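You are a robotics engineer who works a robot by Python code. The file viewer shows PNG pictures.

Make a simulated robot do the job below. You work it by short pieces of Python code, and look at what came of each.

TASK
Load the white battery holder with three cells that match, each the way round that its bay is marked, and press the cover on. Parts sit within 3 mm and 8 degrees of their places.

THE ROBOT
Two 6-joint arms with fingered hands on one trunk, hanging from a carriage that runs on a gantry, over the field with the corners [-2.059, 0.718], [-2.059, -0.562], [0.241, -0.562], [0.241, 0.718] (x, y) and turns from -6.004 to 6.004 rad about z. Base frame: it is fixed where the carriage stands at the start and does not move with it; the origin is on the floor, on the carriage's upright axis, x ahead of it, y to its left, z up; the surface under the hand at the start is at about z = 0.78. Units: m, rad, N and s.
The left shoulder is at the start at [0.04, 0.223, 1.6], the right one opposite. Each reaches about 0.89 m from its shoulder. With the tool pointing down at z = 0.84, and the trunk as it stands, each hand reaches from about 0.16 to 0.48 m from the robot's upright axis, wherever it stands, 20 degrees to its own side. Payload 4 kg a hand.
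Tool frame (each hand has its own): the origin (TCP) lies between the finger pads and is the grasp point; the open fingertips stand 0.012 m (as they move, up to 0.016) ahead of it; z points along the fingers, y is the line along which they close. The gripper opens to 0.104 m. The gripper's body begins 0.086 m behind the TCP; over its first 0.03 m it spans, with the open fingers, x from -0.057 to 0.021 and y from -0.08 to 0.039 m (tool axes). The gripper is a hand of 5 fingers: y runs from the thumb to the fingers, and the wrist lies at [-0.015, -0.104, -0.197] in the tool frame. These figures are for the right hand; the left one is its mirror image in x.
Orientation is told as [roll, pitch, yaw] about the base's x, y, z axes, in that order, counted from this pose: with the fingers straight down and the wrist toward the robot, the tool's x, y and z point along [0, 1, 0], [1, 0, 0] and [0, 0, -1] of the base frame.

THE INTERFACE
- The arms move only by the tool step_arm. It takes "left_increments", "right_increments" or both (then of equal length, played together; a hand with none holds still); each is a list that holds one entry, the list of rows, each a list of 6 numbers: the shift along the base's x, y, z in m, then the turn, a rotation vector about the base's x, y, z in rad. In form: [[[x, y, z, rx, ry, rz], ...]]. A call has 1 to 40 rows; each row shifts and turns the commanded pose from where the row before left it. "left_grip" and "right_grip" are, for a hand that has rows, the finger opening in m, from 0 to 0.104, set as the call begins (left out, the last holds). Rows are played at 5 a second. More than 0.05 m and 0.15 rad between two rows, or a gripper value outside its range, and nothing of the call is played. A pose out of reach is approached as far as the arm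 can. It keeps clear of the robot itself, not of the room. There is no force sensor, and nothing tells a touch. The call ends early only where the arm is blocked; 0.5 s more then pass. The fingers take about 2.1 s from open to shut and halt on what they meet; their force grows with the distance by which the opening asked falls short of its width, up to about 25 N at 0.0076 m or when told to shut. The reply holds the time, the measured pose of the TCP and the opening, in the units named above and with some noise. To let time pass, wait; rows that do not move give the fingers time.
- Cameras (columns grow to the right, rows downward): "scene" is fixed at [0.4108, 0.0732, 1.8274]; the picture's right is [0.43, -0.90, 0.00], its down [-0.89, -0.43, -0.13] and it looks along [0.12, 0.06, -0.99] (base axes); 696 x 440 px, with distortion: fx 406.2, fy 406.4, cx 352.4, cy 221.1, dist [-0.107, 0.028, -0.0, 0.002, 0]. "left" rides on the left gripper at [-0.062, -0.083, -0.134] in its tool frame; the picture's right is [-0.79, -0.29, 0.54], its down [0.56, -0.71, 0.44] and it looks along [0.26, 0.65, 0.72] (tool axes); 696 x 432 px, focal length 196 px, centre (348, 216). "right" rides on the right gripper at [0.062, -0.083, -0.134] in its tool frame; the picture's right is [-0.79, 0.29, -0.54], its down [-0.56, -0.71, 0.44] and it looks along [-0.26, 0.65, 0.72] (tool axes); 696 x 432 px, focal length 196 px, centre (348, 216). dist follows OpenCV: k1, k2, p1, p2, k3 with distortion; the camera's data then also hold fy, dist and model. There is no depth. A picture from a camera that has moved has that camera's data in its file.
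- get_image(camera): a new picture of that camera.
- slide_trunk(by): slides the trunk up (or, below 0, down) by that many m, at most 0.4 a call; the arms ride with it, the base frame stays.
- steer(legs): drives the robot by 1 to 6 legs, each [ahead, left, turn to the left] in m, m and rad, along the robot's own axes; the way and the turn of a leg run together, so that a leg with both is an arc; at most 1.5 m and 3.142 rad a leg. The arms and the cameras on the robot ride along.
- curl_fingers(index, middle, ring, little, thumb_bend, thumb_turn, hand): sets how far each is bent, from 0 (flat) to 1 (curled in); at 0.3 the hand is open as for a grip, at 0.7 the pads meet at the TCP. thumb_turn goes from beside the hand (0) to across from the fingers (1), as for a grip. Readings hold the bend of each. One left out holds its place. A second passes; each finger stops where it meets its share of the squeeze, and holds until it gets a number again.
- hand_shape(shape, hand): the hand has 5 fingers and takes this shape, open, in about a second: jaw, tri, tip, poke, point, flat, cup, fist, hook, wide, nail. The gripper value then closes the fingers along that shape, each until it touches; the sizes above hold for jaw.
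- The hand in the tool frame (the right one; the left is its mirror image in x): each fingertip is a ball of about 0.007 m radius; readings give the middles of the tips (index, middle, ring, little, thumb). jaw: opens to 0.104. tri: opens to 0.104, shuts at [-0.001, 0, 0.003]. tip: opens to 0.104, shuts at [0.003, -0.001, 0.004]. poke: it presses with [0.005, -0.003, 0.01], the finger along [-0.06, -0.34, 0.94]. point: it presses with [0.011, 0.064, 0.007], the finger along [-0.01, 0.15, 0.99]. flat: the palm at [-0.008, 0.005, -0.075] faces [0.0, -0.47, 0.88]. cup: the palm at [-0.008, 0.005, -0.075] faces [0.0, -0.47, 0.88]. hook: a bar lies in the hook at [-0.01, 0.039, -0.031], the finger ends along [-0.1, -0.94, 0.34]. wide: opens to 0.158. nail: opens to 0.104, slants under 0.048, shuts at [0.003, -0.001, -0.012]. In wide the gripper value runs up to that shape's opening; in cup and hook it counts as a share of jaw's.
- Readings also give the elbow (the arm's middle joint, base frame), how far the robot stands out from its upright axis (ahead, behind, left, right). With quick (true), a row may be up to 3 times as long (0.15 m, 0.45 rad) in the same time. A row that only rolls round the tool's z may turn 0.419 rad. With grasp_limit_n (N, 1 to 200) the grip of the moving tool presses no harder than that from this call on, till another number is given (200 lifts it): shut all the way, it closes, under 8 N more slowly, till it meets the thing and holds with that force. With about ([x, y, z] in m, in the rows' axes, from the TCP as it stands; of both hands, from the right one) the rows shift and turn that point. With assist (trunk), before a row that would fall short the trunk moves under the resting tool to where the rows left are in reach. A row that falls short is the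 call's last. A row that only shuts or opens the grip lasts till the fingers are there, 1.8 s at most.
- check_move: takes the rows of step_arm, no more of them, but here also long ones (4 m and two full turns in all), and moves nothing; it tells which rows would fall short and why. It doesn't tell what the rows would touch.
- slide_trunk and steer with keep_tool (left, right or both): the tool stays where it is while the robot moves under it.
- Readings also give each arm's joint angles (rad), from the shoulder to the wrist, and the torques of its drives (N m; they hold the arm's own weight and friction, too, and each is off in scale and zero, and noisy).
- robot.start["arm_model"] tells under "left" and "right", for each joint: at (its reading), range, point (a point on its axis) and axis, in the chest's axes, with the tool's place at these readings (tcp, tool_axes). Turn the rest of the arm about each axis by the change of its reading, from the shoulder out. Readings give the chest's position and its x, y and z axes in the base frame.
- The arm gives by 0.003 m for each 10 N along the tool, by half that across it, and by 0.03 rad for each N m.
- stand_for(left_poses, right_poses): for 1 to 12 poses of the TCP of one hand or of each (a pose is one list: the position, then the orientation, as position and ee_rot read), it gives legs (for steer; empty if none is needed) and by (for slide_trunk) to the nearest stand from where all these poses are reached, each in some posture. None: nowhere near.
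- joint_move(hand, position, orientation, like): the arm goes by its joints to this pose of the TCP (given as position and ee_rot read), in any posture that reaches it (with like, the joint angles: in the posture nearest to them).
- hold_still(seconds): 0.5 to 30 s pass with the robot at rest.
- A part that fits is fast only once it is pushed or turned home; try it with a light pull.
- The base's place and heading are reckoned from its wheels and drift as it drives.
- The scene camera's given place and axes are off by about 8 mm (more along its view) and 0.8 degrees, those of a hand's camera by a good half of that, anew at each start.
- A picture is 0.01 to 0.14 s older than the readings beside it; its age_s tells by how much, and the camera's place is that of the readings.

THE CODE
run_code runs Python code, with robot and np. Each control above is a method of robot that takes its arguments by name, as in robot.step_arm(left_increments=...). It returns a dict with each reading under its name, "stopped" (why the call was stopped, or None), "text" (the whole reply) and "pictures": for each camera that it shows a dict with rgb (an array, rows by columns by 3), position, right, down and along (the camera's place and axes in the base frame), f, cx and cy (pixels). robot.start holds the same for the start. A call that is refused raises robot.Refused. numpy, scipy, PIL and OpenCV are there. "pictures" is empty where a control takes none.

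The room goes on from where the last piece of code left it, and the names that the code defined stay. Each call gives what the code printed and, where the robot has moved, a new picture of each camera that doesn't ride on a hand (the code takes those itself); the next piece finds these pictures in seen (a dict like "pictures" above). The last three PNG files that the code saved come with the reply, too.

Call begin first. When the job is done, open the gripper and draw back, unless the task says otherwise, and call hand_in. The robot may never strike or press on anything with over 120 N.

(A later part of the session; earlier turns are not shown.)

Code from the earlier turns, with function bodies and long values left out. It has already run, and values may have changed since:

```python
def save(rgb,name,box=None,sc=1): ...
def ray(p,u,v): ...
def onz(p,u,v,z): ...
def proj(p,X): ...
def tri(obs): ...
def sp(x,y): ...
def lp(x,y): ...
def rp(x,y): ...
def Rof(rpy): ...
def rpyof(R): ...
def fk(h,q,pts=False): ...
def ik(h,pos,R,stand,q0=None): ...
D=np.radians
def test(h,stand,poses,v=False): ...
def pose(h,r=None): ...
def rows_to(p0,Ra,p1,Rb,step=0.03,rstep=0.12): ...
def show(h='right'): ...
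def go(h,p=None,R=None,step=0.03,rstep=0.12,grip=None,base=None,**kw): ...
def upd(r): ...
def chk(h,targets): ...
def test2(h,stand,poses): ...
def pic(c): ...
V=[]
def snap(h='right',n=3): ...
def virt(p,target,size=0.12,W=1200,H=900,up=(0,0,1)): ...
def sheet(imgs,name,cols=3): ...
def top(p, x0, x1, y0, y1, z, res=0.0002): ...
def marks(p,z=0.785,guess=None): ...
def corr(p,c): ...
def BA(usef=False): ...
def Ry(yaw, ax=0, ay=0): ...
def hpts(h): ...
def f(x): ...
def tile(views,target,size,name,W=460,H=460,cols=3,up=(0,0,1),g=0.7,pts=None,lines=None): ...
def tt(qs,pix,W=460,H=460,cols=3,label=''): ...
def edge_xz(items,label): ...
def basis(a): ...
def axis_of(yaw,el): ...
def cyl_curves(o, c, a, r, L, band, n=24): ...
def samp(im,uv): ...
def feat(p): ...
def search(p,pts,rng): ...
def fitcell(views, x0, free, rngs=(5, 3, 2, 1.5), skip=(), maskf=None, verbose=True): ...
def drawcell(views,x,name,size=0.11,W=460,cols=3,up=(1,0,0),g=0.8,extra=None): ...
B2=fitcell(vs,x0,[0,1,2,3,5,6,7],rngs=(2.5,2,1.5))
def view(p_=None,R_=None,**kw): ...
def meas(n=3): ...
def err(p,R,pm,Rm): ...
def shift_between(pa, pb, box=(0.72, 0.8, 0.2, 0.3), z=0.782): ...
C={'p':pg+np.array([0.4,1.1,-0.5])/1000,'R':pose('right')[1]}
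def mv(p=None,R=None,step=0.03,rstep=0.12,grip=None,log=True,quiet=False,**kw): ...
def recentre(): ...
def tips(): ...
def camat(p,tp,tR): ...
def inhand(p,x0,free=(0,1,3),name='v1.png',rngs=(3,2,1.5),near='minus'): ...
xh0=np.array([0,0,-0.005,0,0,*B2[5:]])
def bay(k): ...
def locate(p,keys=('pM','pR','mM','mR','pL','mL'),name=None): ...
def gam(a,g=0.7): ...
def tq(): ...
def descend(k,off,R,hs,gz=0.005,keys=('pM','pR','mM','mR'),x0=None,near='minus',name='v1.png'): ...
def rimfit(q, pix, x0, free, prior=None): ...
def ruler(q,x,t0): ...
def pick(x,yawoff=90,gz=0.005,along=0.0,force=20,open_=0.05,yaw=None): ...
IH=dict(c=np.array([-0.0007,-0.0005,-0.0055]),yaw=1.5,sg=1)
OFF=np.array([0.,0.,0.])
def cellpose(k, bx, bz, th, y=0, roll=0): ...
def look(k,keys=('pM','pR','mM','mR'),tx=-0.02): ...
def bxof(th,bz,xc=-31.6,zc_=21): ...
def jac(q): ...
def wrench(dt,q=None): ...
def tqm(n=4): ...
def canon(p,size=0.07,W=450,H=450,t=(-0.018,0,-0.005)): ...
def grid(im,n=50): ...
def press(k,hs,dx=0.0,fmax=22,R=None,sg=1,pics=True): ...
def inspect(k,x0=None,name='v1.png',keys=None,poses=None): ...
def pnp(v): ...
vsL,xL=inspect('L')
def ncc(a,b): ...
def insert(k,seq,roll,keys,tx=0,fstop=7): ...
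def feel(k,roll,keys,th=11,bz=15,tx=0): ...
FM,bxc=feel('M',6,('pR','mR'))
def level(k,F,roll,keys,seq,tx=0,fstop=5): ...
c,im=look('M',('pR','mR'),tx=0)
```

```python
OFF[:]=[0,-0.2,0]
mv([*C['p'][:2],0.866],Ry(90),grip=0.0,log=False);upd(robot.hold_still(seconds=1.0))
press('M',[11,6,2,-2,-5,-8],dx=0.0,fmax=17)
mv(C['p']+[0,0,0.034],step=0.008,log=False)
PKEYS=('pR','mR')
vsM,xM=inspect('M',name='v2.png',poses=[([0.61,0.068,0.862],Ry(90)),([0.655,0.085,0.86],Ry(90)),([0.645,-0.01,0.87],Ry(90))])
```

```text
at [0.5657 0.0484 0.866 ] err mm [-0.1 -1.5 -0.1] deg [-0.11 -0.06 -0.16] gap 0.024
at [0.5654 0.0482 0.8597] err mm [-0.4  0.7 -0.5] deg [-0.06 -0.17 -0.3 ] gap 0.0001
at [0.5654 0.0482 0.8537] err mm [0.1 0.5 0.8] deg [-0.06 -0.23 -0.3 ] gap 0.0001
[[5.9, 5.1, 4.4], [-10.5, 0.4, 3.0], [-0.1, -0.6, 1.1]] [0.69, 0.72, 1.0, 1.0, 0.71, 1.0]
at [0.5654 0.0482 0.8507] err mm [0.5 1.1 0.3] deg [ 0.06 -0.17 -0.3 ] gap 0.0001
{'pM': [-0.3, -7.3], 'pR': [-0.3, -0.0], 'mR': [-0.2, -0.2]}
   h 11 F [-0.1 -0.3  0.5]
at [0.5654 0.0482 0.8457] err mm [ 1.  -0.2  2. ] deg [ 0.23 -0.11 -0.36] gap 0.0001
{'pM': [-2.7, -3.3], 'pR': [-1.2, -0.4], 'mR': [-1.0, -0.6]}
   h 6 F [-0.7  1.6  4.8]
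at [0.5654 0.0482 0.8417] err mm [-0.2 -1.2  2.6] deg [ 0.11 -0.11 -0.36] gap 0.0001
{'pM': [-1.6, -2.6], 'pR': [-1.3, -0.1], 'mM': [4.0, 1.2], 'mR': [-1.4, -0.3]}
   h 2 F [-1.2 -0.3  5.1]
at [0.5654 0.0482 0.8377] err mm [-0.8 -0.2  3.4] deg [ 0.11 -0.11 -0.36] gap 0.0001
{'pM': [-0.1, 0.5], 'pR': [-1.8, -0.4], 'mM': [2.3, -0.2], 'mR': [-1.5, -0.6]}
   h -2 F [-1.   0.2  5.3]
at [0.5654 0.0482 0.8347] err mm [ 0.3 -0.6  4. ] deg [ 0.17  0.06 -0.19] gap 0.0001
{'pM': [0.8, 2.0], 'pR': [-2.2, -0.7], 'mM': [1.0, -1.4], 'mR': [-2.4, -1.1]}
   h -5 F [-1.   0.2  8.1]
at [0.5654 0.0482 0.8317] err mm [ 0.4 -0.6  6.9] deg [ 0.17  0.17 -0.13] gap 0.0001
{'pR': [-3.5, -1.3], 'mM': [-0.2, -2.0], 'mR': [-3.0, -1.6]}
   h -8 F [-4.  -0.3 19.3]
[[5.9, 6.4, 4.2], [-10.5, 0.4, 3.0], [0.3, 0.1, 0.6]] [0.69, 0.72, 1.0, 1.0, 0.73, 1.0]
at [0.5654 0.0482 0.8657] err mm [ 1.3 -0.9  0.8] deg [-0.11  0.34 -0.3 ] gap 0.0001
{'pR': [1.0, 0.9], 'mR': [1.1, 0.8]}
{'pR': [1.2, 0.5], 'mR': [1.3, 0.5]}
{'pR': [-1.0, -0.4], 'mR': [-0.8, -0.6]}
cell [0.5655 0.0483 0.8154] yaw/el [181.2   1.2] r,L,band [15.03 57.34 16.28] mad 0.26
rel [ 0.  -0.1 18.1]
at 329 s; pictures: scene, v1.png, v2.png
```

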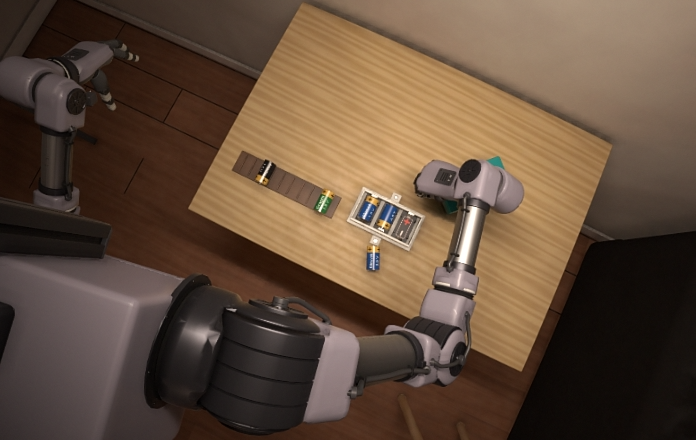

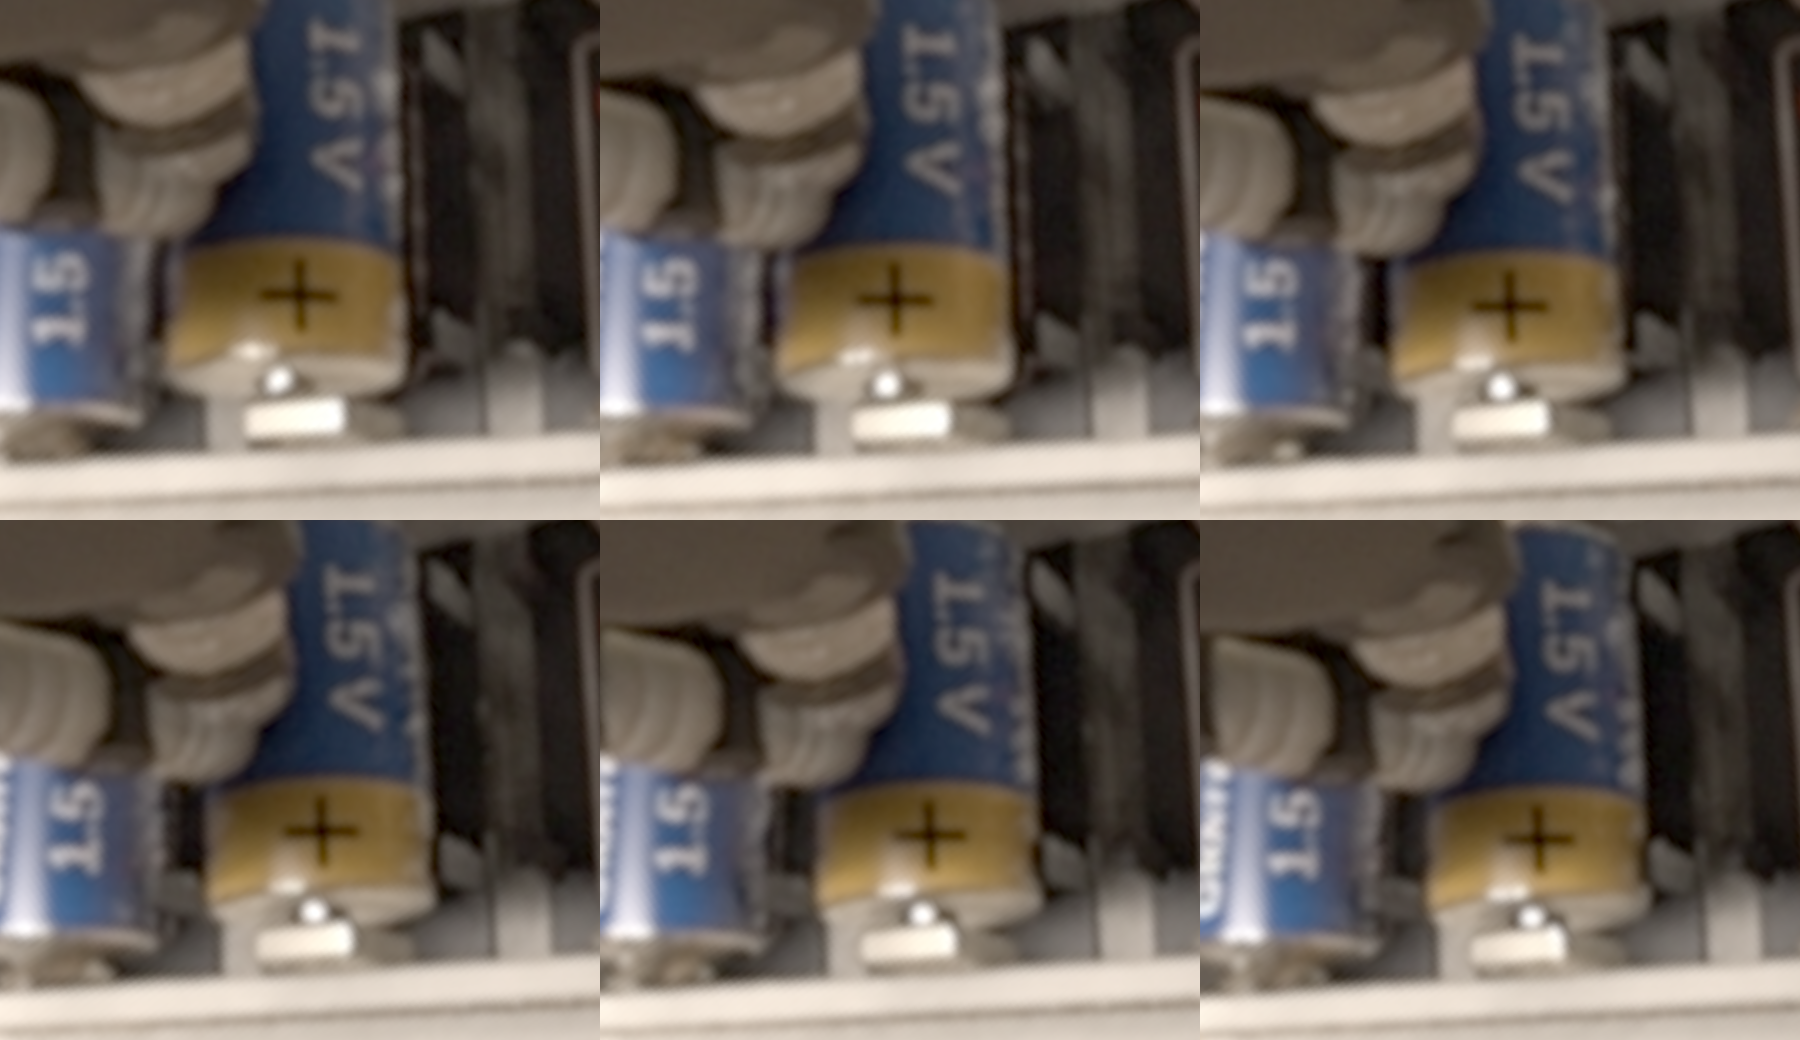

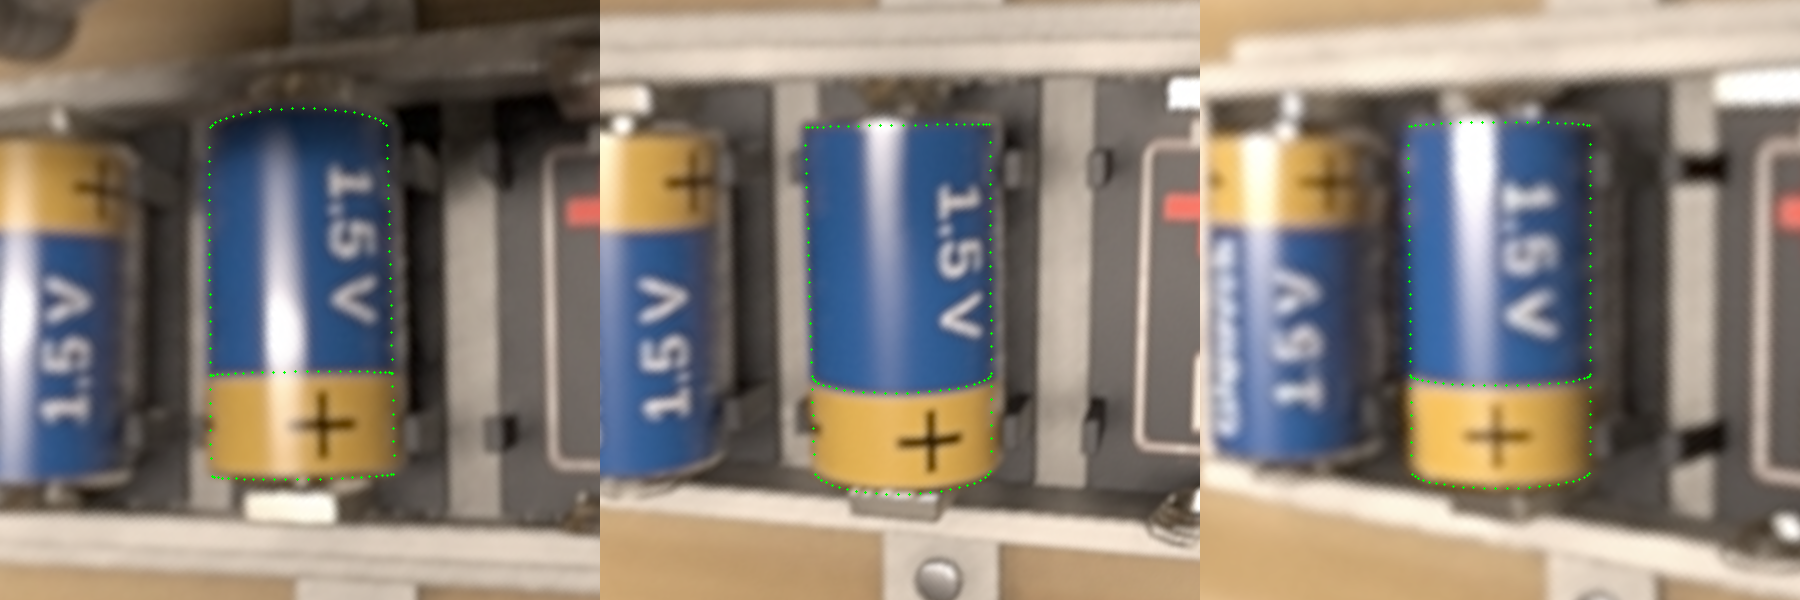

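```python
y2=90+np.degrees(B2[3])
chk('right',[([0.52,0.06,0.875],Ry(y2)),([*B2[:2],0.85],Ry(y2)),([*B2[:2],0.802],Ry(y2))])
mv([0.52,0.075,0.875],Ry(y2),grip=0.05,step=0.02);a=view();a=camat(a,C['p'],C['R'])
mv([0.49,0.06,0.855]);b=view();b=camat(b,C['p'],C['R'])
mv([*B2[:2],0.84]);c=view();c=camat(c,C['p'],C['R'])
B2n=fitcell([a,b],B2,[0,1,3],rngs=(4,3,2))
drawcell([a,b,c],B2n,'v1.png',W=550)
```

```text
every row is in reach
right fingertips at the last pose, as now bent (base frame): [[0.454, 0.038, 0.797], [0.471, 0.039, 0.8], [0.488, 0.042, 0.866], [0.504, 0.046, 0.872], [0.462, 0.035, 0.801]]
at [0.52  0.075 0.875] err mm [-1.3 -2.8  0.2] deg [ 0.03  0.08 -0.26] gap 0.0494
at [0.49  0.06  0.855] err mm [ 0.9 -0.5  0. ] deg [ 0.13  0.12 -0.38] gap 0.0494
at [0.4621 0.0349 0.84  ] err mm [ 1.3 -1.7  0.1] deg [ 0.03  0.08 -0.38] gap 0.0494
cell [0.4618 0.0368 0.7988] yaw/el [23.7  0. ] r,L,band [15.03 57.34 16.28] mad 0.39
at 337 s; pictures: scene, v1.png
```

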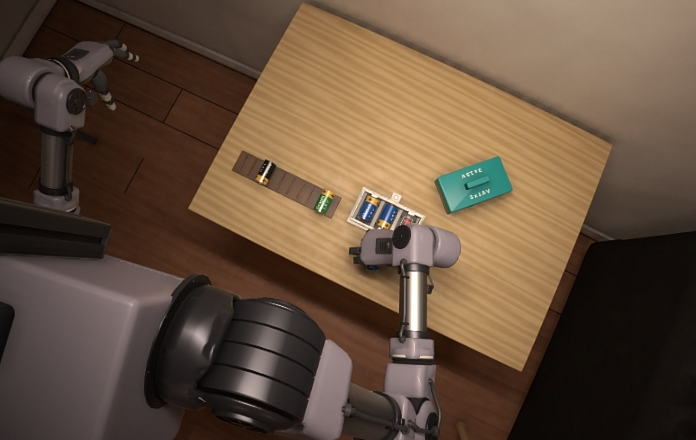

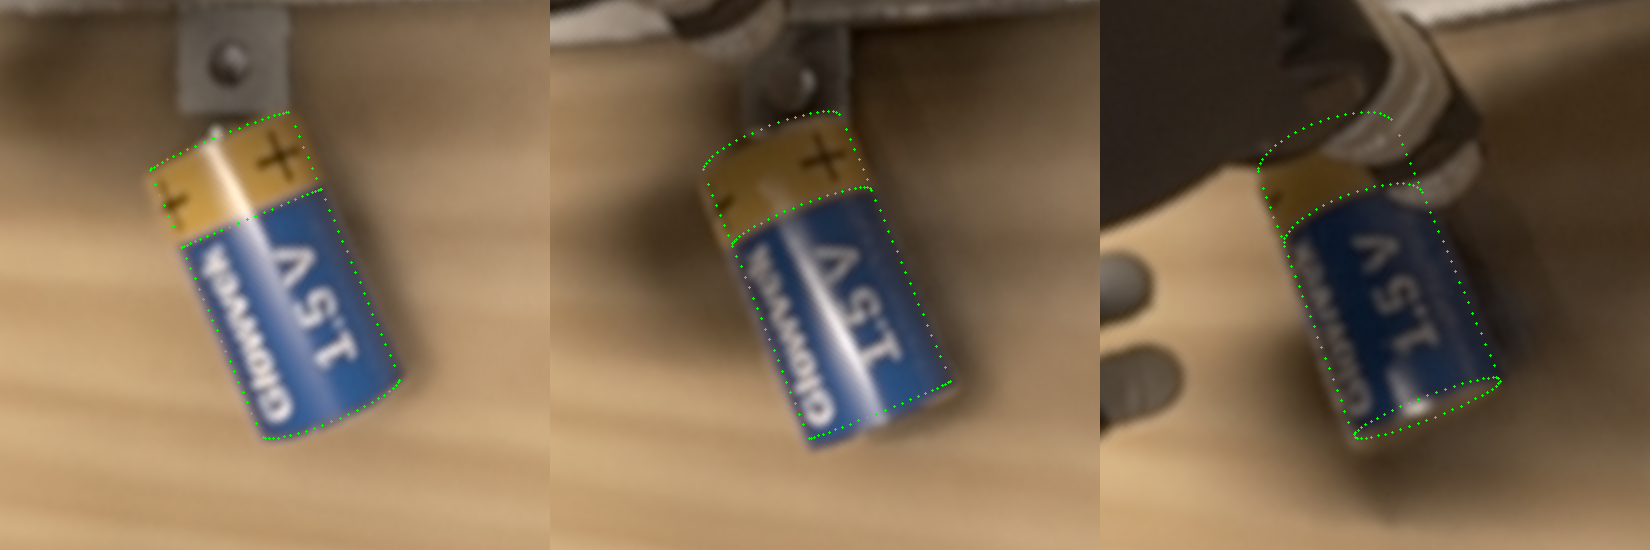

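```python
B2g=B2n.copy();B2g[:2]=[0.4612,0.036]
v=pick(B2g,yawoff=90,gz=0.0035,open_=0.05)
chkx=fitcell([v],B2g,[0,1],rngs=(4,3,2),skip=('plus','band'),maskf=lambda p,e,pts:(pts-B2g[:3])@axis_of(B2g[3],0)<-0.008)
assert np.linalg.norm(chkx[:2]-B2g[:2])<0.003
mv(grip=0.04);mv(grip=0.0,grasp_limit_n=18);tips();c0=view()
mv(C['p']+[0,0,0.02],step=0.005);tips()
mv(C['p']+[0,0,0.055],step=0.02);c1=view()
mv([0.565,0.0,0.875],Ry(90,6,-5),step=0.02)
c=view();xh0[2]=-0.0035
xa,qa_=inhand(c0,xh0);xb,qb_=inhand(c1,xh0);xh,q=inhand(c,xh0);drawcell([qa_,qb_,q],xh,'v2.png',cols=3,W=550,size=0.09);locate(c,('pR','mR'))
save(c['rgb'],'v1.png',None,2)
```

```text
at [0.4612 0.036  0.84  ] err mm [ 0.2 -2.5 -0.2] deg [-0.02  0.18 -0.06] gap 0.0494
at [0.4612 0.036  0.802 ] err mm [ 1.4  0.1 -1.2] deg [ 0.09  0.23 -0.06] gap 0.0494
cell [0.4617 0.035  0.7988] yaw/el [23.7  0. ] r,L,band [15.03 57.34 16.28] mad 0.2
at [0.4612 0.036  0.802 ] err mm [ 1.  -0.2 -1. ] deg [-0.02  0.18 -0.06] gap 0.038
at [0.4612 0.036  0.802 ] err mm [ 0.9 -0.2 -1.2] deg [-0.02  0.18 -0.06] gap 0.0263
[[6.8, 21.3, 4.7], [-9.4, 19.6, 4.2], [-0.1, -20.8, 2.7]] [0.6, 0.6, 0.99, 1.0, 0.59, 1.0]
at [0.4612 0.036  0.822 ] err mm [ 0.3 -1.9  0.6] deg [-0.02  0.18 -0.06] gap 0.0249
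[[7.1, 20.0, 3.9], [-9.4, 19.6, 4.2], [-0.1, -20.8, 2.7]] [0.6, 0.6, 1.0, 1.0, 0.59, 1.0]
at [0.4612 0.036  0.877 ] err mm [ 0.6 -1.7 -1.5] deg [-0.02  0.18 -0.06] gap 0.0246
at [0.565 0.    0.875] err mm [ 0.2 -1.  -0.8] deg [ 0.04  0.21 -0.09] gap 0.0252
cell [ 0.0002 -0.0001 -0.0035] yaw/el [-0.4  0. ] r,L,band [15.03 57.34 16.28] mad 0.22
cell [ 0.0001 -0.0003 -0.0035] yaw/el [0.5 0. ] r,L,band [15.03 57.34 16.28] mad 0.15
cell [-0.0001 -0.0008 -0.0035] yaw/el [-0.3  0. ] r,L,band [15.03 57.34 16.28] mad 0.24
{'pR': [-0.2, 1.2], 'mR': [-1.4, 0.8]}
at 348 s; pictures: scene, v2.png, v1.png
```

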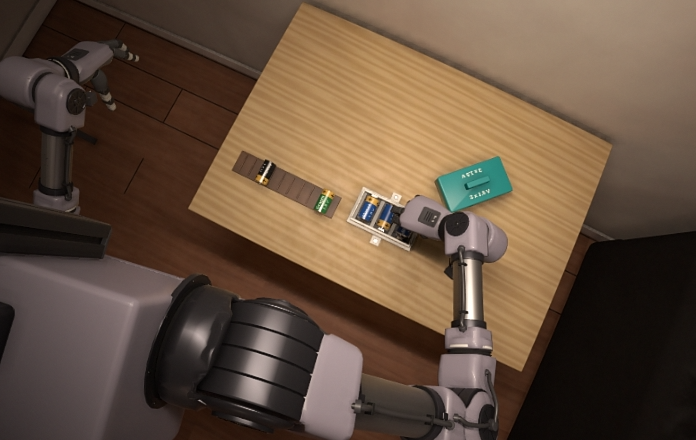

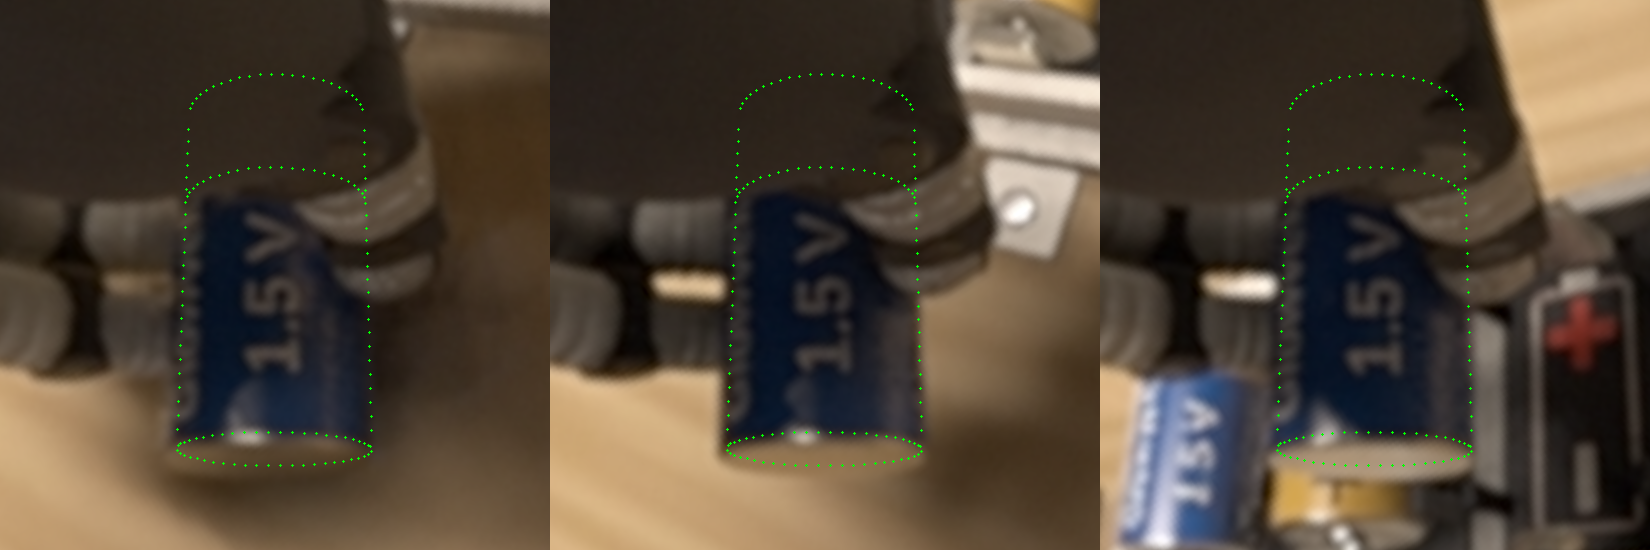

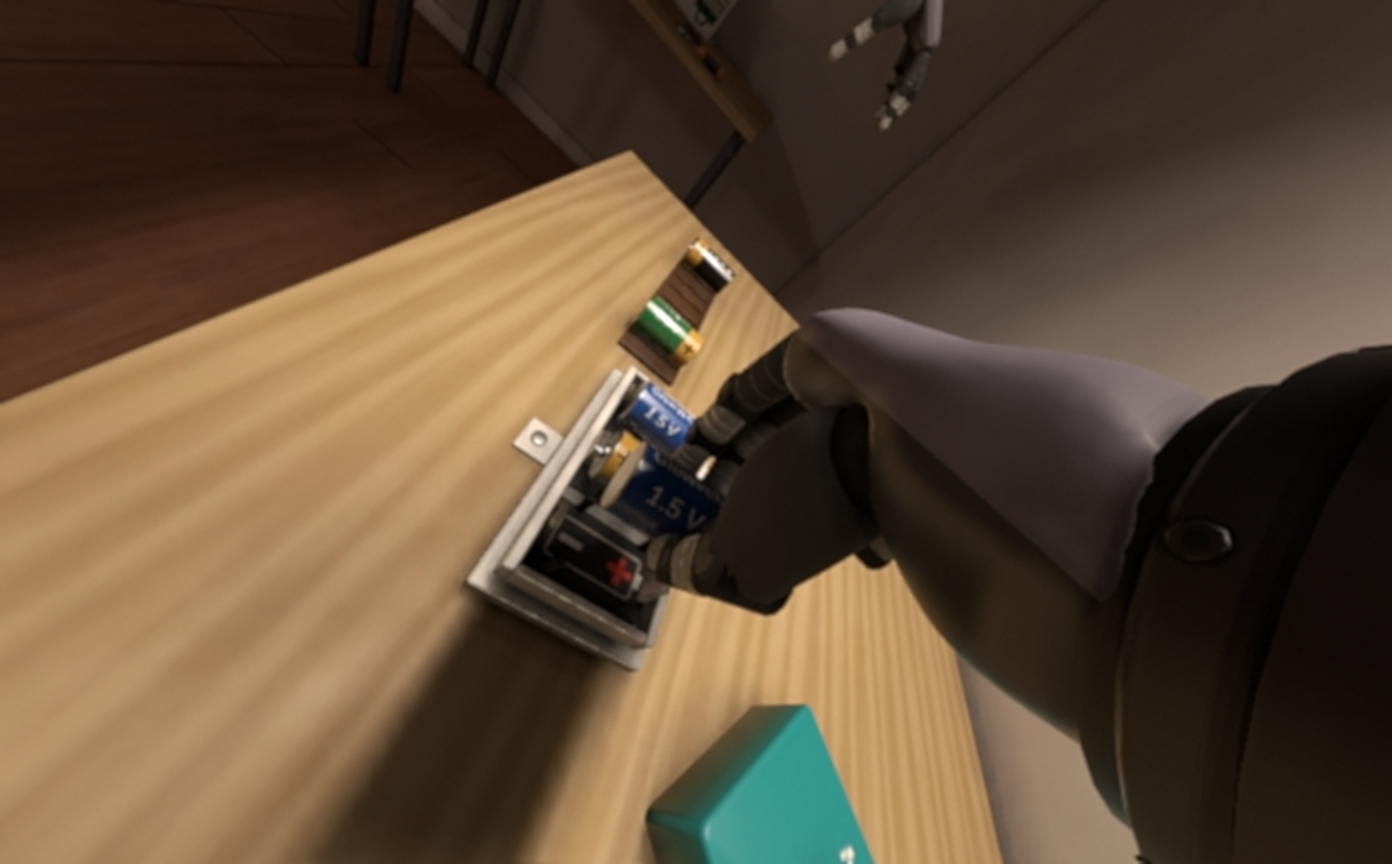

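```python
IH.update(c=np.array([0.0,-0.0005,-0.0037]),yaw=0.0,sg=1);OFF[:]=[-0.3,0.5,0]
mv(*cellpose('R',-27,36,6,roll=6),step=0.01);c,im=look('R',('pR','mR'))
FR,bxc=feel('R',6,('mR',),tx=-0.02)
```

```text
at [ 0.566  -0.001   0.8564] err mm [ 0.5 -0.8 -0.5] deg [ 0.22  0.19 -0.22] gap 0.0252
{'pR': [0.3, 1.4], 'mR': [-0.3, 0.8]}
lowering [-0.5 -0.   0.3]
at [ 0.5629 -0.001   0.8378] err mm [ 1.1 -1.5 -0.1] deg [ 0.19 -0.05 -0.14] gap 0.0254
{}
   bx -28.0 F [-0.  -0.7  0.8] wrist [-0.01 -0.02 -0.01]
at [ 0.5619 -0.001   0.8378] err mm [ 1.8 -1.7 -0.2] deg [ 0.18  0.06 -0.18] gap 0.0254
{}
   bx -29.0 F [ 0.2 -0.1  0.2] wrist [ 0.01 -0.04  0.01]
at [ 0.5609 -0.001   0.8378] err mm [-0.3 -0.7  0.2] deg [ 0.18  0.01 -0.19] gap 0.0254
{}
   bx -30.0 F [ 0.2 -0.1  0.2] wrist [0.01 0.   0.02]
at [ 0.5599 -0.001   0.8378] err mm [ 1.8 -2.2 -1.1] deg [ 0.3  -0.05 -0.2 ] gap 0.0254
{}
   bx -31.0 F [2.1 0.6 1.1] wrist [-0.1  -0.43  0.06]
at 364 s; pictures: scene, v1.png
```

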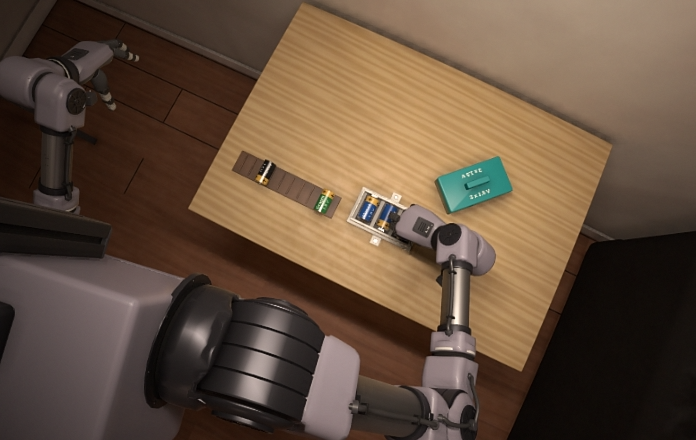

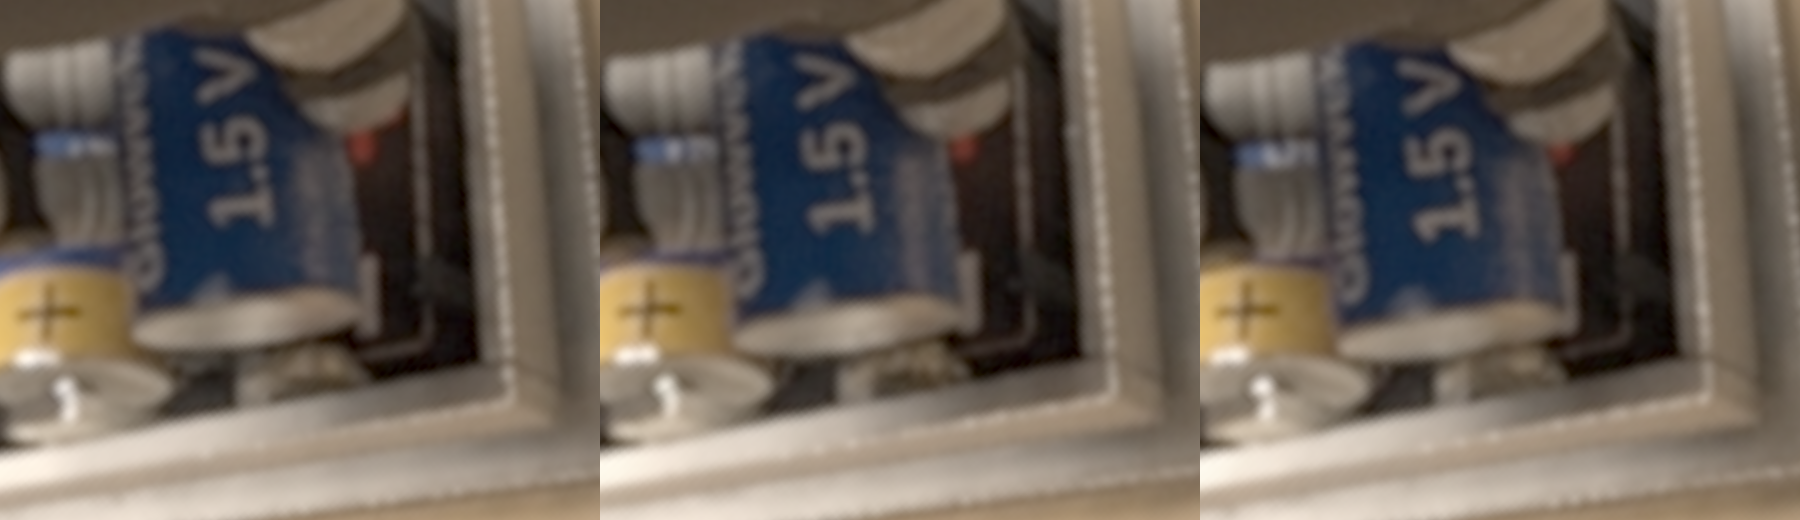

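```python
OFF[1]=0.9
level('R',FR,6,('mR',),[(8,15,-32.2),(6,15,-32.2),(4,14.5,-32.2),(2.5,13.5,-31.8),(1,12,-31.3),(0.5,9.5,-30.8)],tx=-0.015)
```

```text
at [ 0.5608 -0.0006  0.8364] err mm [ 0.7 -2.3  0.8] deg [-0.1   0.02 -0.22] gap 0.0254
{}
   th,bz 8 15 F [ 2.6 -0.7  0.1]
at [ 0.5614 -0.0006  0.8354] err mm [ 0.6 -2.   1.3] deg [ 0.05 -0.1  -0.02] gap 0.0254
{}
   th,bz 6 15 F [ 3.2 -1.4  0.8]
at [ 0.5621 -0.0006  0.834 ] err mm [ 1.4 -2.1  0.8] deg [-0.08 -0.1   0.19] gap 0.025
{}
   th,bz 4 14.5 F [ 2.6 -1.5  1.4]
at [ 0.5629 -0.0006  0.8322] err mm [ 1.2 -0.6 -0.6] deg [ 0.14 -0.06 -0.23] gap 0.0249
{'mR': [-3.7, 1.5]}
   th,bz 2.5 13.5 F [ 2.8 -1.1  1.9]
at [ 0.5638 -0.0006  0.8299] err mm [-0.3 -0.9 -0.3] deg [ 0.3   0.37 -0.19] gap 0.0249
{}
   th,bz 1 12 F [ 3.  -0.6  2. ]
at [ 0.5644 -0.0006  0.8272] err mm [-0.4 -0.2  0.9] deg [-0.04  0.1  -0.29] gap 0.0249
{'mR': [-2.3, 3.7]}
   th,bz 0.5 9.5 F [ 2.7 -1.3  2.4]
[[7.1, 20.0, 3.9], [-9.7, 19.7, 4.5], [0.8, -22.0, 2.7]] [0.61, 0.6, 1.0, 1.0, 0.6, 1.0]
at 375 s; pictures: scene, v1.png
```

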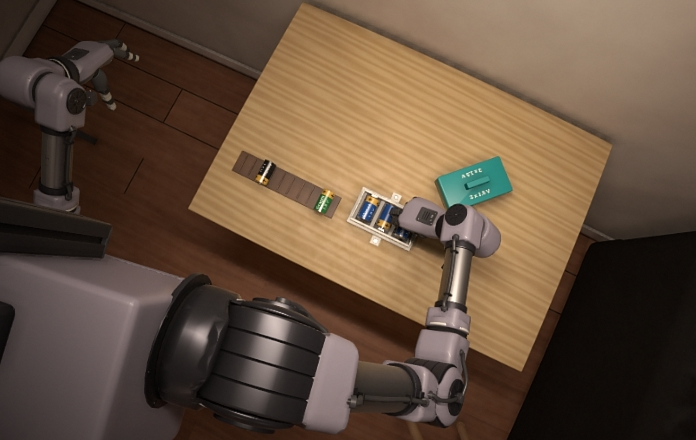

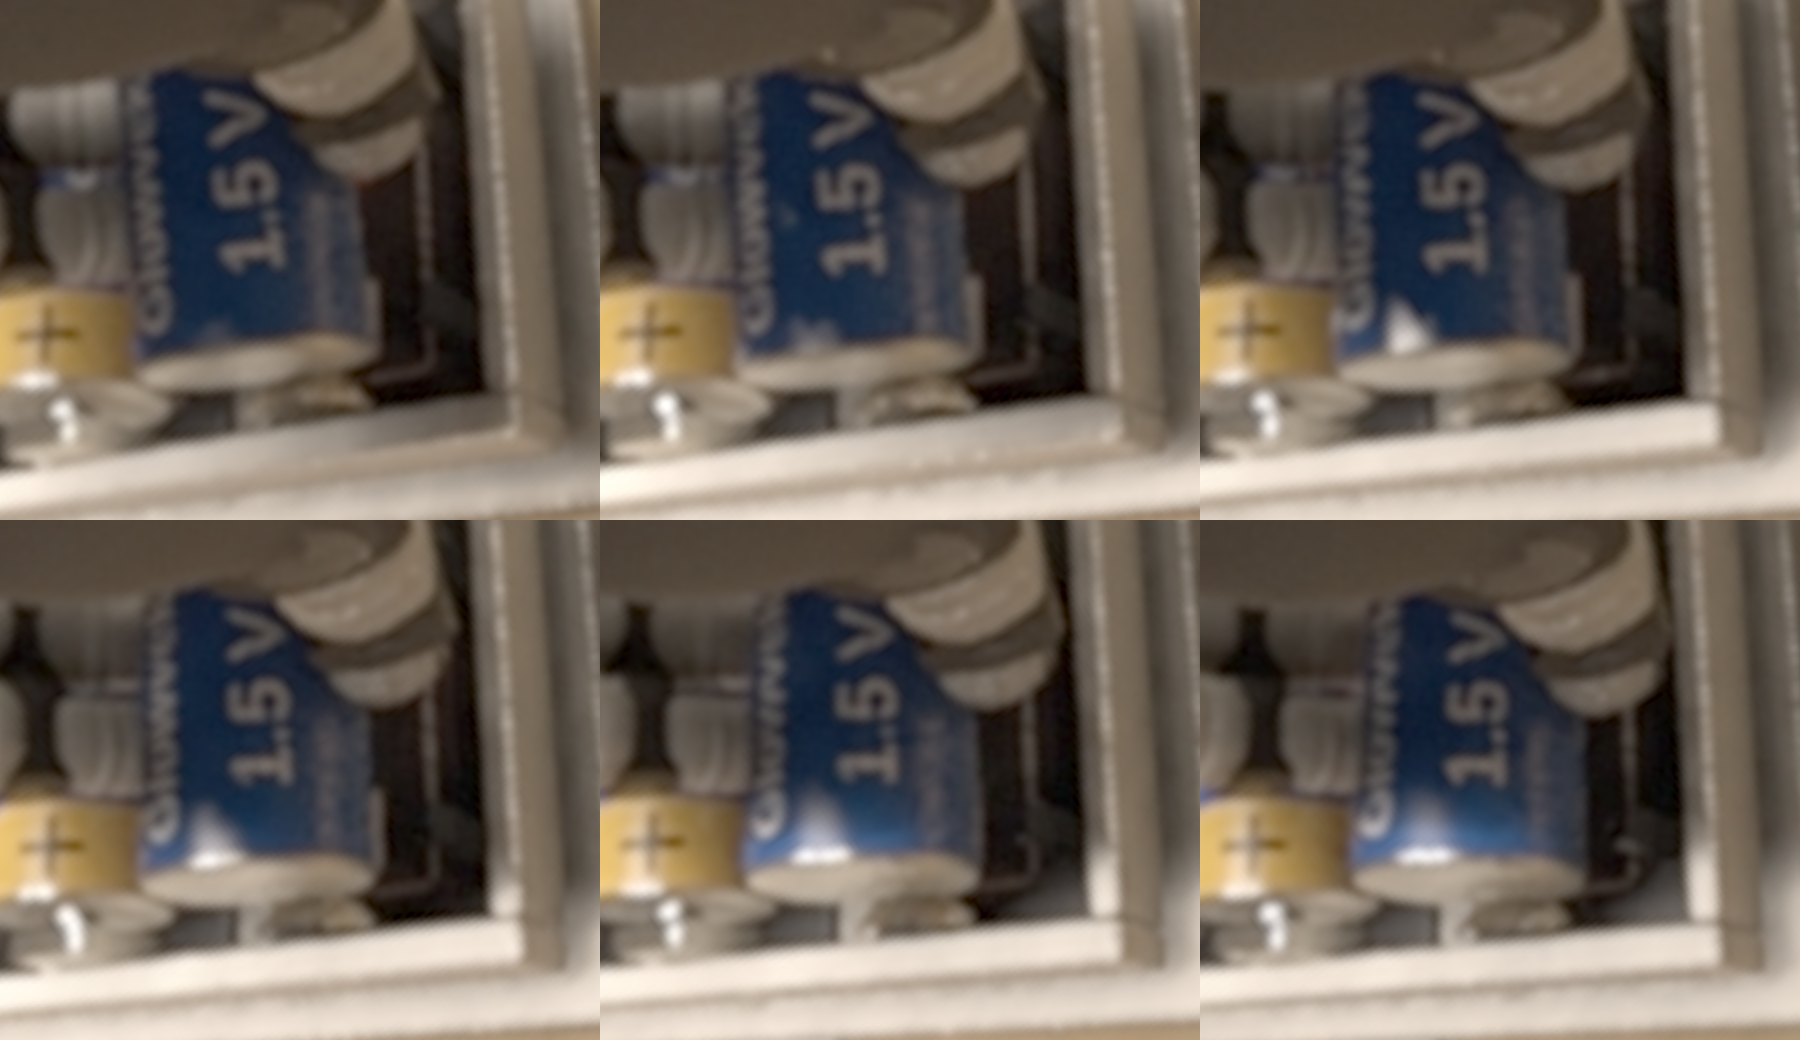

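```python
level('R',FR,6,('mR',),[(1.5,8.5,-30.0),(2.5,6.5,-29.8),(2.5,5.5,-29.8)],tx=-0.015,fstop=4.8)
save(np.hstack([grid(canon(v,W=600,H=520),25) for v in (V[-10],V[-1])]),'v2.png')
```

```text
at [ 0.5651 -0.0006  0.8267] err mm [-0.6 -0.5  0.9] deg [-0.04  0.25 -0.26] gap 0.025
{'mR': [-2.9, 3.9]}
   th,bz 1.5 8.5 F [1.1 0.2 3.1]
at [ 0.5652 -0.0006  0.8252] err mm [-0.3 -1.4  1.1] deg [-0.09  0.22 -0.25] gap 0.0254
{}
   th,bz 2.5 6.5 F [ 1.7 -1.5  4.4]
at [ 0.5653 -0.0006  0.8242] err mm [-0.4  0.1  1.9] deg [-0.09  0.22 -0.31] gap 0.0254
{}
   th,bz 2.5 5.5 F [-0.1 -0.6  6.4]
[[7.1, 20.0, 3.9], [-9.7, 19.7, 4.5], [0.5, -22.8, 3.7]] [0.61, 0.61, 1.0, 1.0, 0.59, 1.0]
at 379 s; pictures: scene, v1.png, v2.png
```

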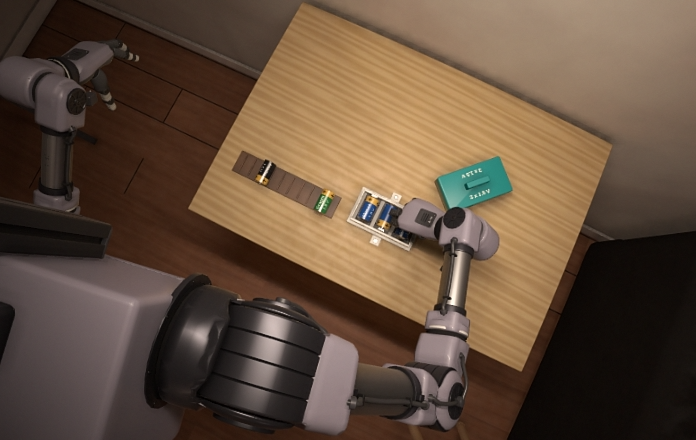

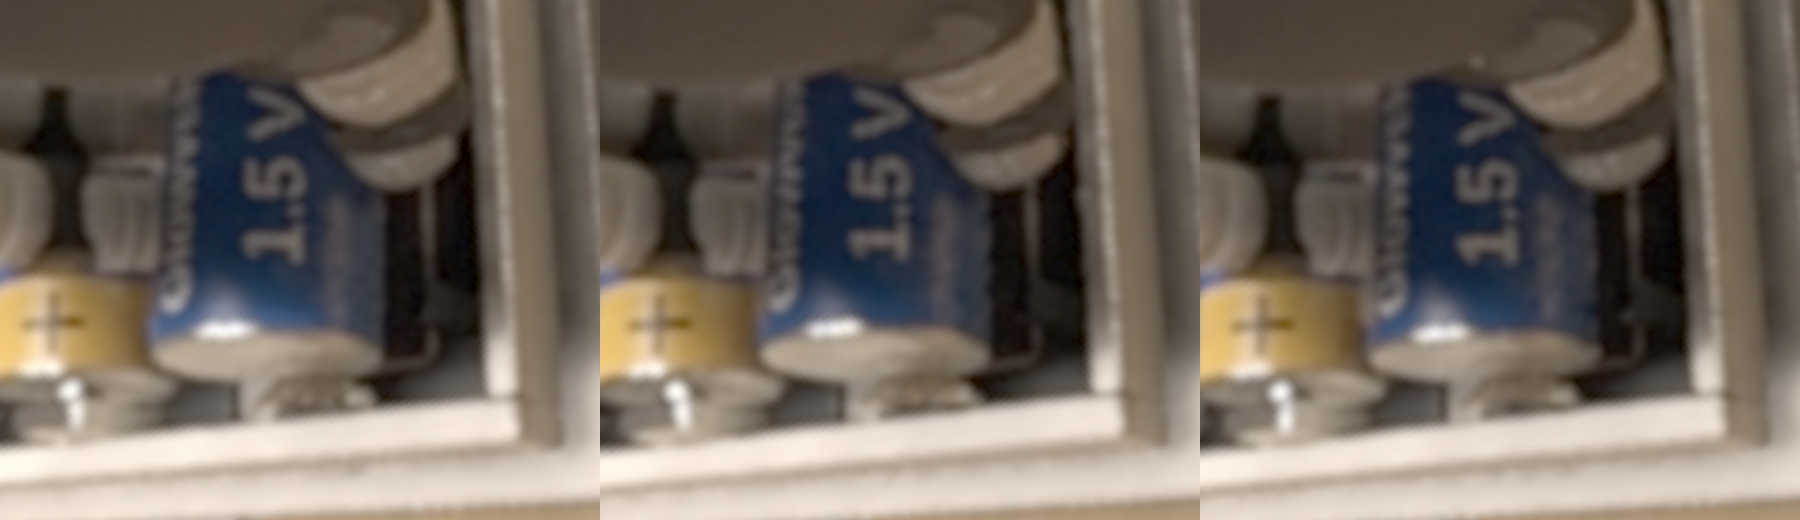

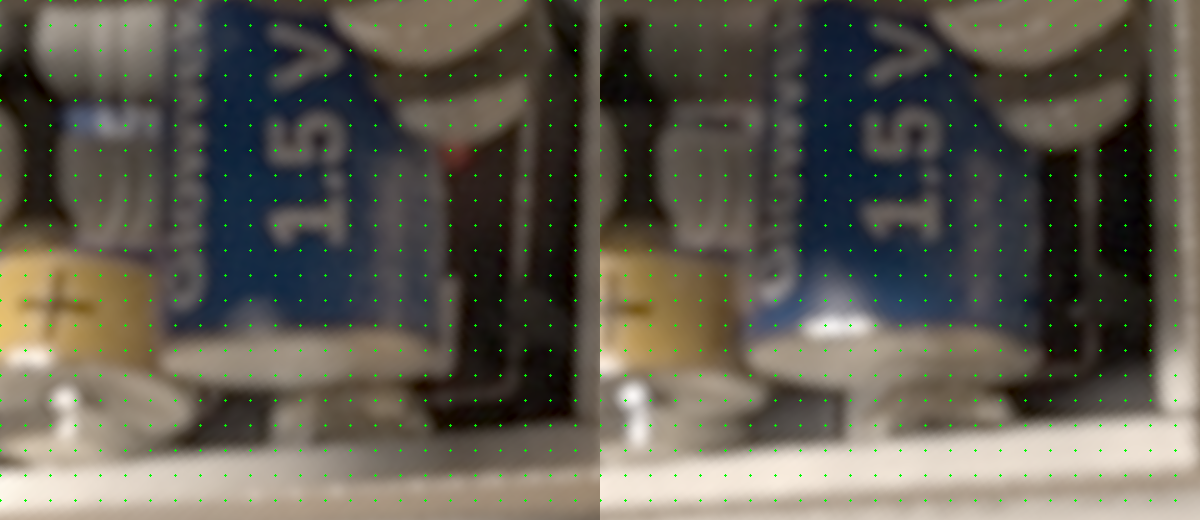

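```python
mv(grip=0.037,log=False);tips()
mv(C['p']+[0,0,0.038],step=0.006,log=False)
c,im=look('R',(),tx=0);save(im,'v3.png')
OFF[:]=[0,0.5,0]
mv([*C['p'][:2],0.866],Ry(90),grip=0.0,log=False);upd(robot.hold_still(seconds=1.0))
press('R',[11,6,2,-2,-5,-8],dx=0.0,fmax=17)
mv(C['p']+[0,0,0.034],step=0.008,log=False)
PKEYS=()
vsR,xR=inspect('R',name='v2.png',poses=[([0.61,0.018,0.866],Ry(90)),([0.655,0.075,0.866],Ry(90)),([0.62,-0.04,0.88],Ry(90))])
for x0,k in ((xL,'L'),(xM,'M')):
    x=fitcell(vsR,x0,[0,1,2,3,4],rngs=(3,2,2));print(k,np.round((x[:3]-bay(k))*1000,1))
```

```text
at [ 0.5653 -0.0006  0.8242] err mm [-0.9 -0.8  0.5] deg [-0.09  0.22 -0.31] gap 0.0367
[[7.6, 26.4, 4.4], [-10.0, 25.9, 4.3], [-0.3, -26.2, 3.0]] [0.56, 0.56, 0.96, 0.97, 0.56, 1.0]
at [ 0.5653 -0.0006  0.8622] err mm [-0.6 -0.9  1.2] deg [-0.09  0.22 -0.31] gap 0.0376
{}
at [ 0.5653 -0.0006  0.866 ] err mm [-0.7 -0.4 -0.6] deg [0.23 0.06 0.07] gap 0.0276
at [ 0.5656 -0.0011  0.8597] err mm [-1.2  0.5  1.6] deg [ 0.06  0.23 -0.13] gap 0.0
at [ 0.5656 -0.0011  0.8537] err mm [ 0.1 -1.1  0.7] deg [ 0.11  0.46 -0.13] gap 0.0
[[5.6, 5.0, 4.1], [-9.8, -0.4, 2.2], [-0.2, -1.2, 1.5]] [0.7, 0.72, 1.0, 1.0, 0.72, 1.0]
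at [ 0.5656 -0.0011  0.8507] err mm [-0.9  0.   0.3] deg [ 0.11  0.46 -0.13] gap 0.0
{'mM': [-5.4, -1.5], 'mR': [3.5, -0.4]}
   h 11 F [-0.2 -0.2  0. ]
at [ 0.5656 -0.0011  0.8457] err mm [-1.6 -0.5  3. ] deg [ 0.11  0.46 -0.13] gap 0.0
{'mR': [3.0, -0.9]}
   h 6 F [-1.6 -0.2  5.5]
at [ 0.5656 -0.0011  0.8417] err mm [ 0.2 -0.6  2.4] deg [ 0.11  0.46 -0.13] gap 0.0
{'mM': [-2.0, -4.0], 'mR': [2.5, -2.6]}
   h 2 F [-1.6 -0.9  4.8]
at [ 0.5656 -0.0011  0.8377] err mm [-1.2 -0.8  1.5] deg [ 0.11  0.46 -0.13] gap 0.0
{}
   h -2 F [-1.5 -0.8  3.9]
at [ 0.5656 -0.0011  0.8347] err mm [0.  0.3 4.1] deg [ 0.11  0.52 -0.13] gap 0.0
{}
   h -5 F [-2.5 -1.6 11.8]
at [ 0.5656 -0.0011  0.8317] err mm [0.1 0.2 7. ] deg [ 0.11  0.63 -0.07] gap 0.0
{}
   h -8 F [-4.5 -1.8 20.4]
[[5.6, 5.0, 4.1], [-9.8, -0.4, 2.2], [-0.2, -1.2, 1.5]] [0.7, 0.72, 1.0, 1.0, 0.73, 1.0]
at [ 0.5656 -0.0011  0.8657] err mm [-0.2 -1.   0.4] deg [-0.12  0.46 -0.01] gap 0.0
{}
{}
{}
cell [ 0.5653 -0.0005  0.8162] yaw/el [ 1.2 -0.6] r,L,band [15.03 57.34 16.28] mad 0.38
rel [-0.3  1.1 18.9]
cell [0.565  0.0997 0.8145] yaw/el [-2.   0.3] r,L,band [15.03 57.34 16.28] mad 0.42
L [-0.2  1.3 17.2]
cell [0.5664 0.048  0.8172] yaw/el [180.   -1.6] r,L,band [15.03 57.34 16.28] mad 0.52
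M [ 1.  -0.4 19.9]
at 406 s; pictures: scene, v3.png, v1.png, v2.png
```

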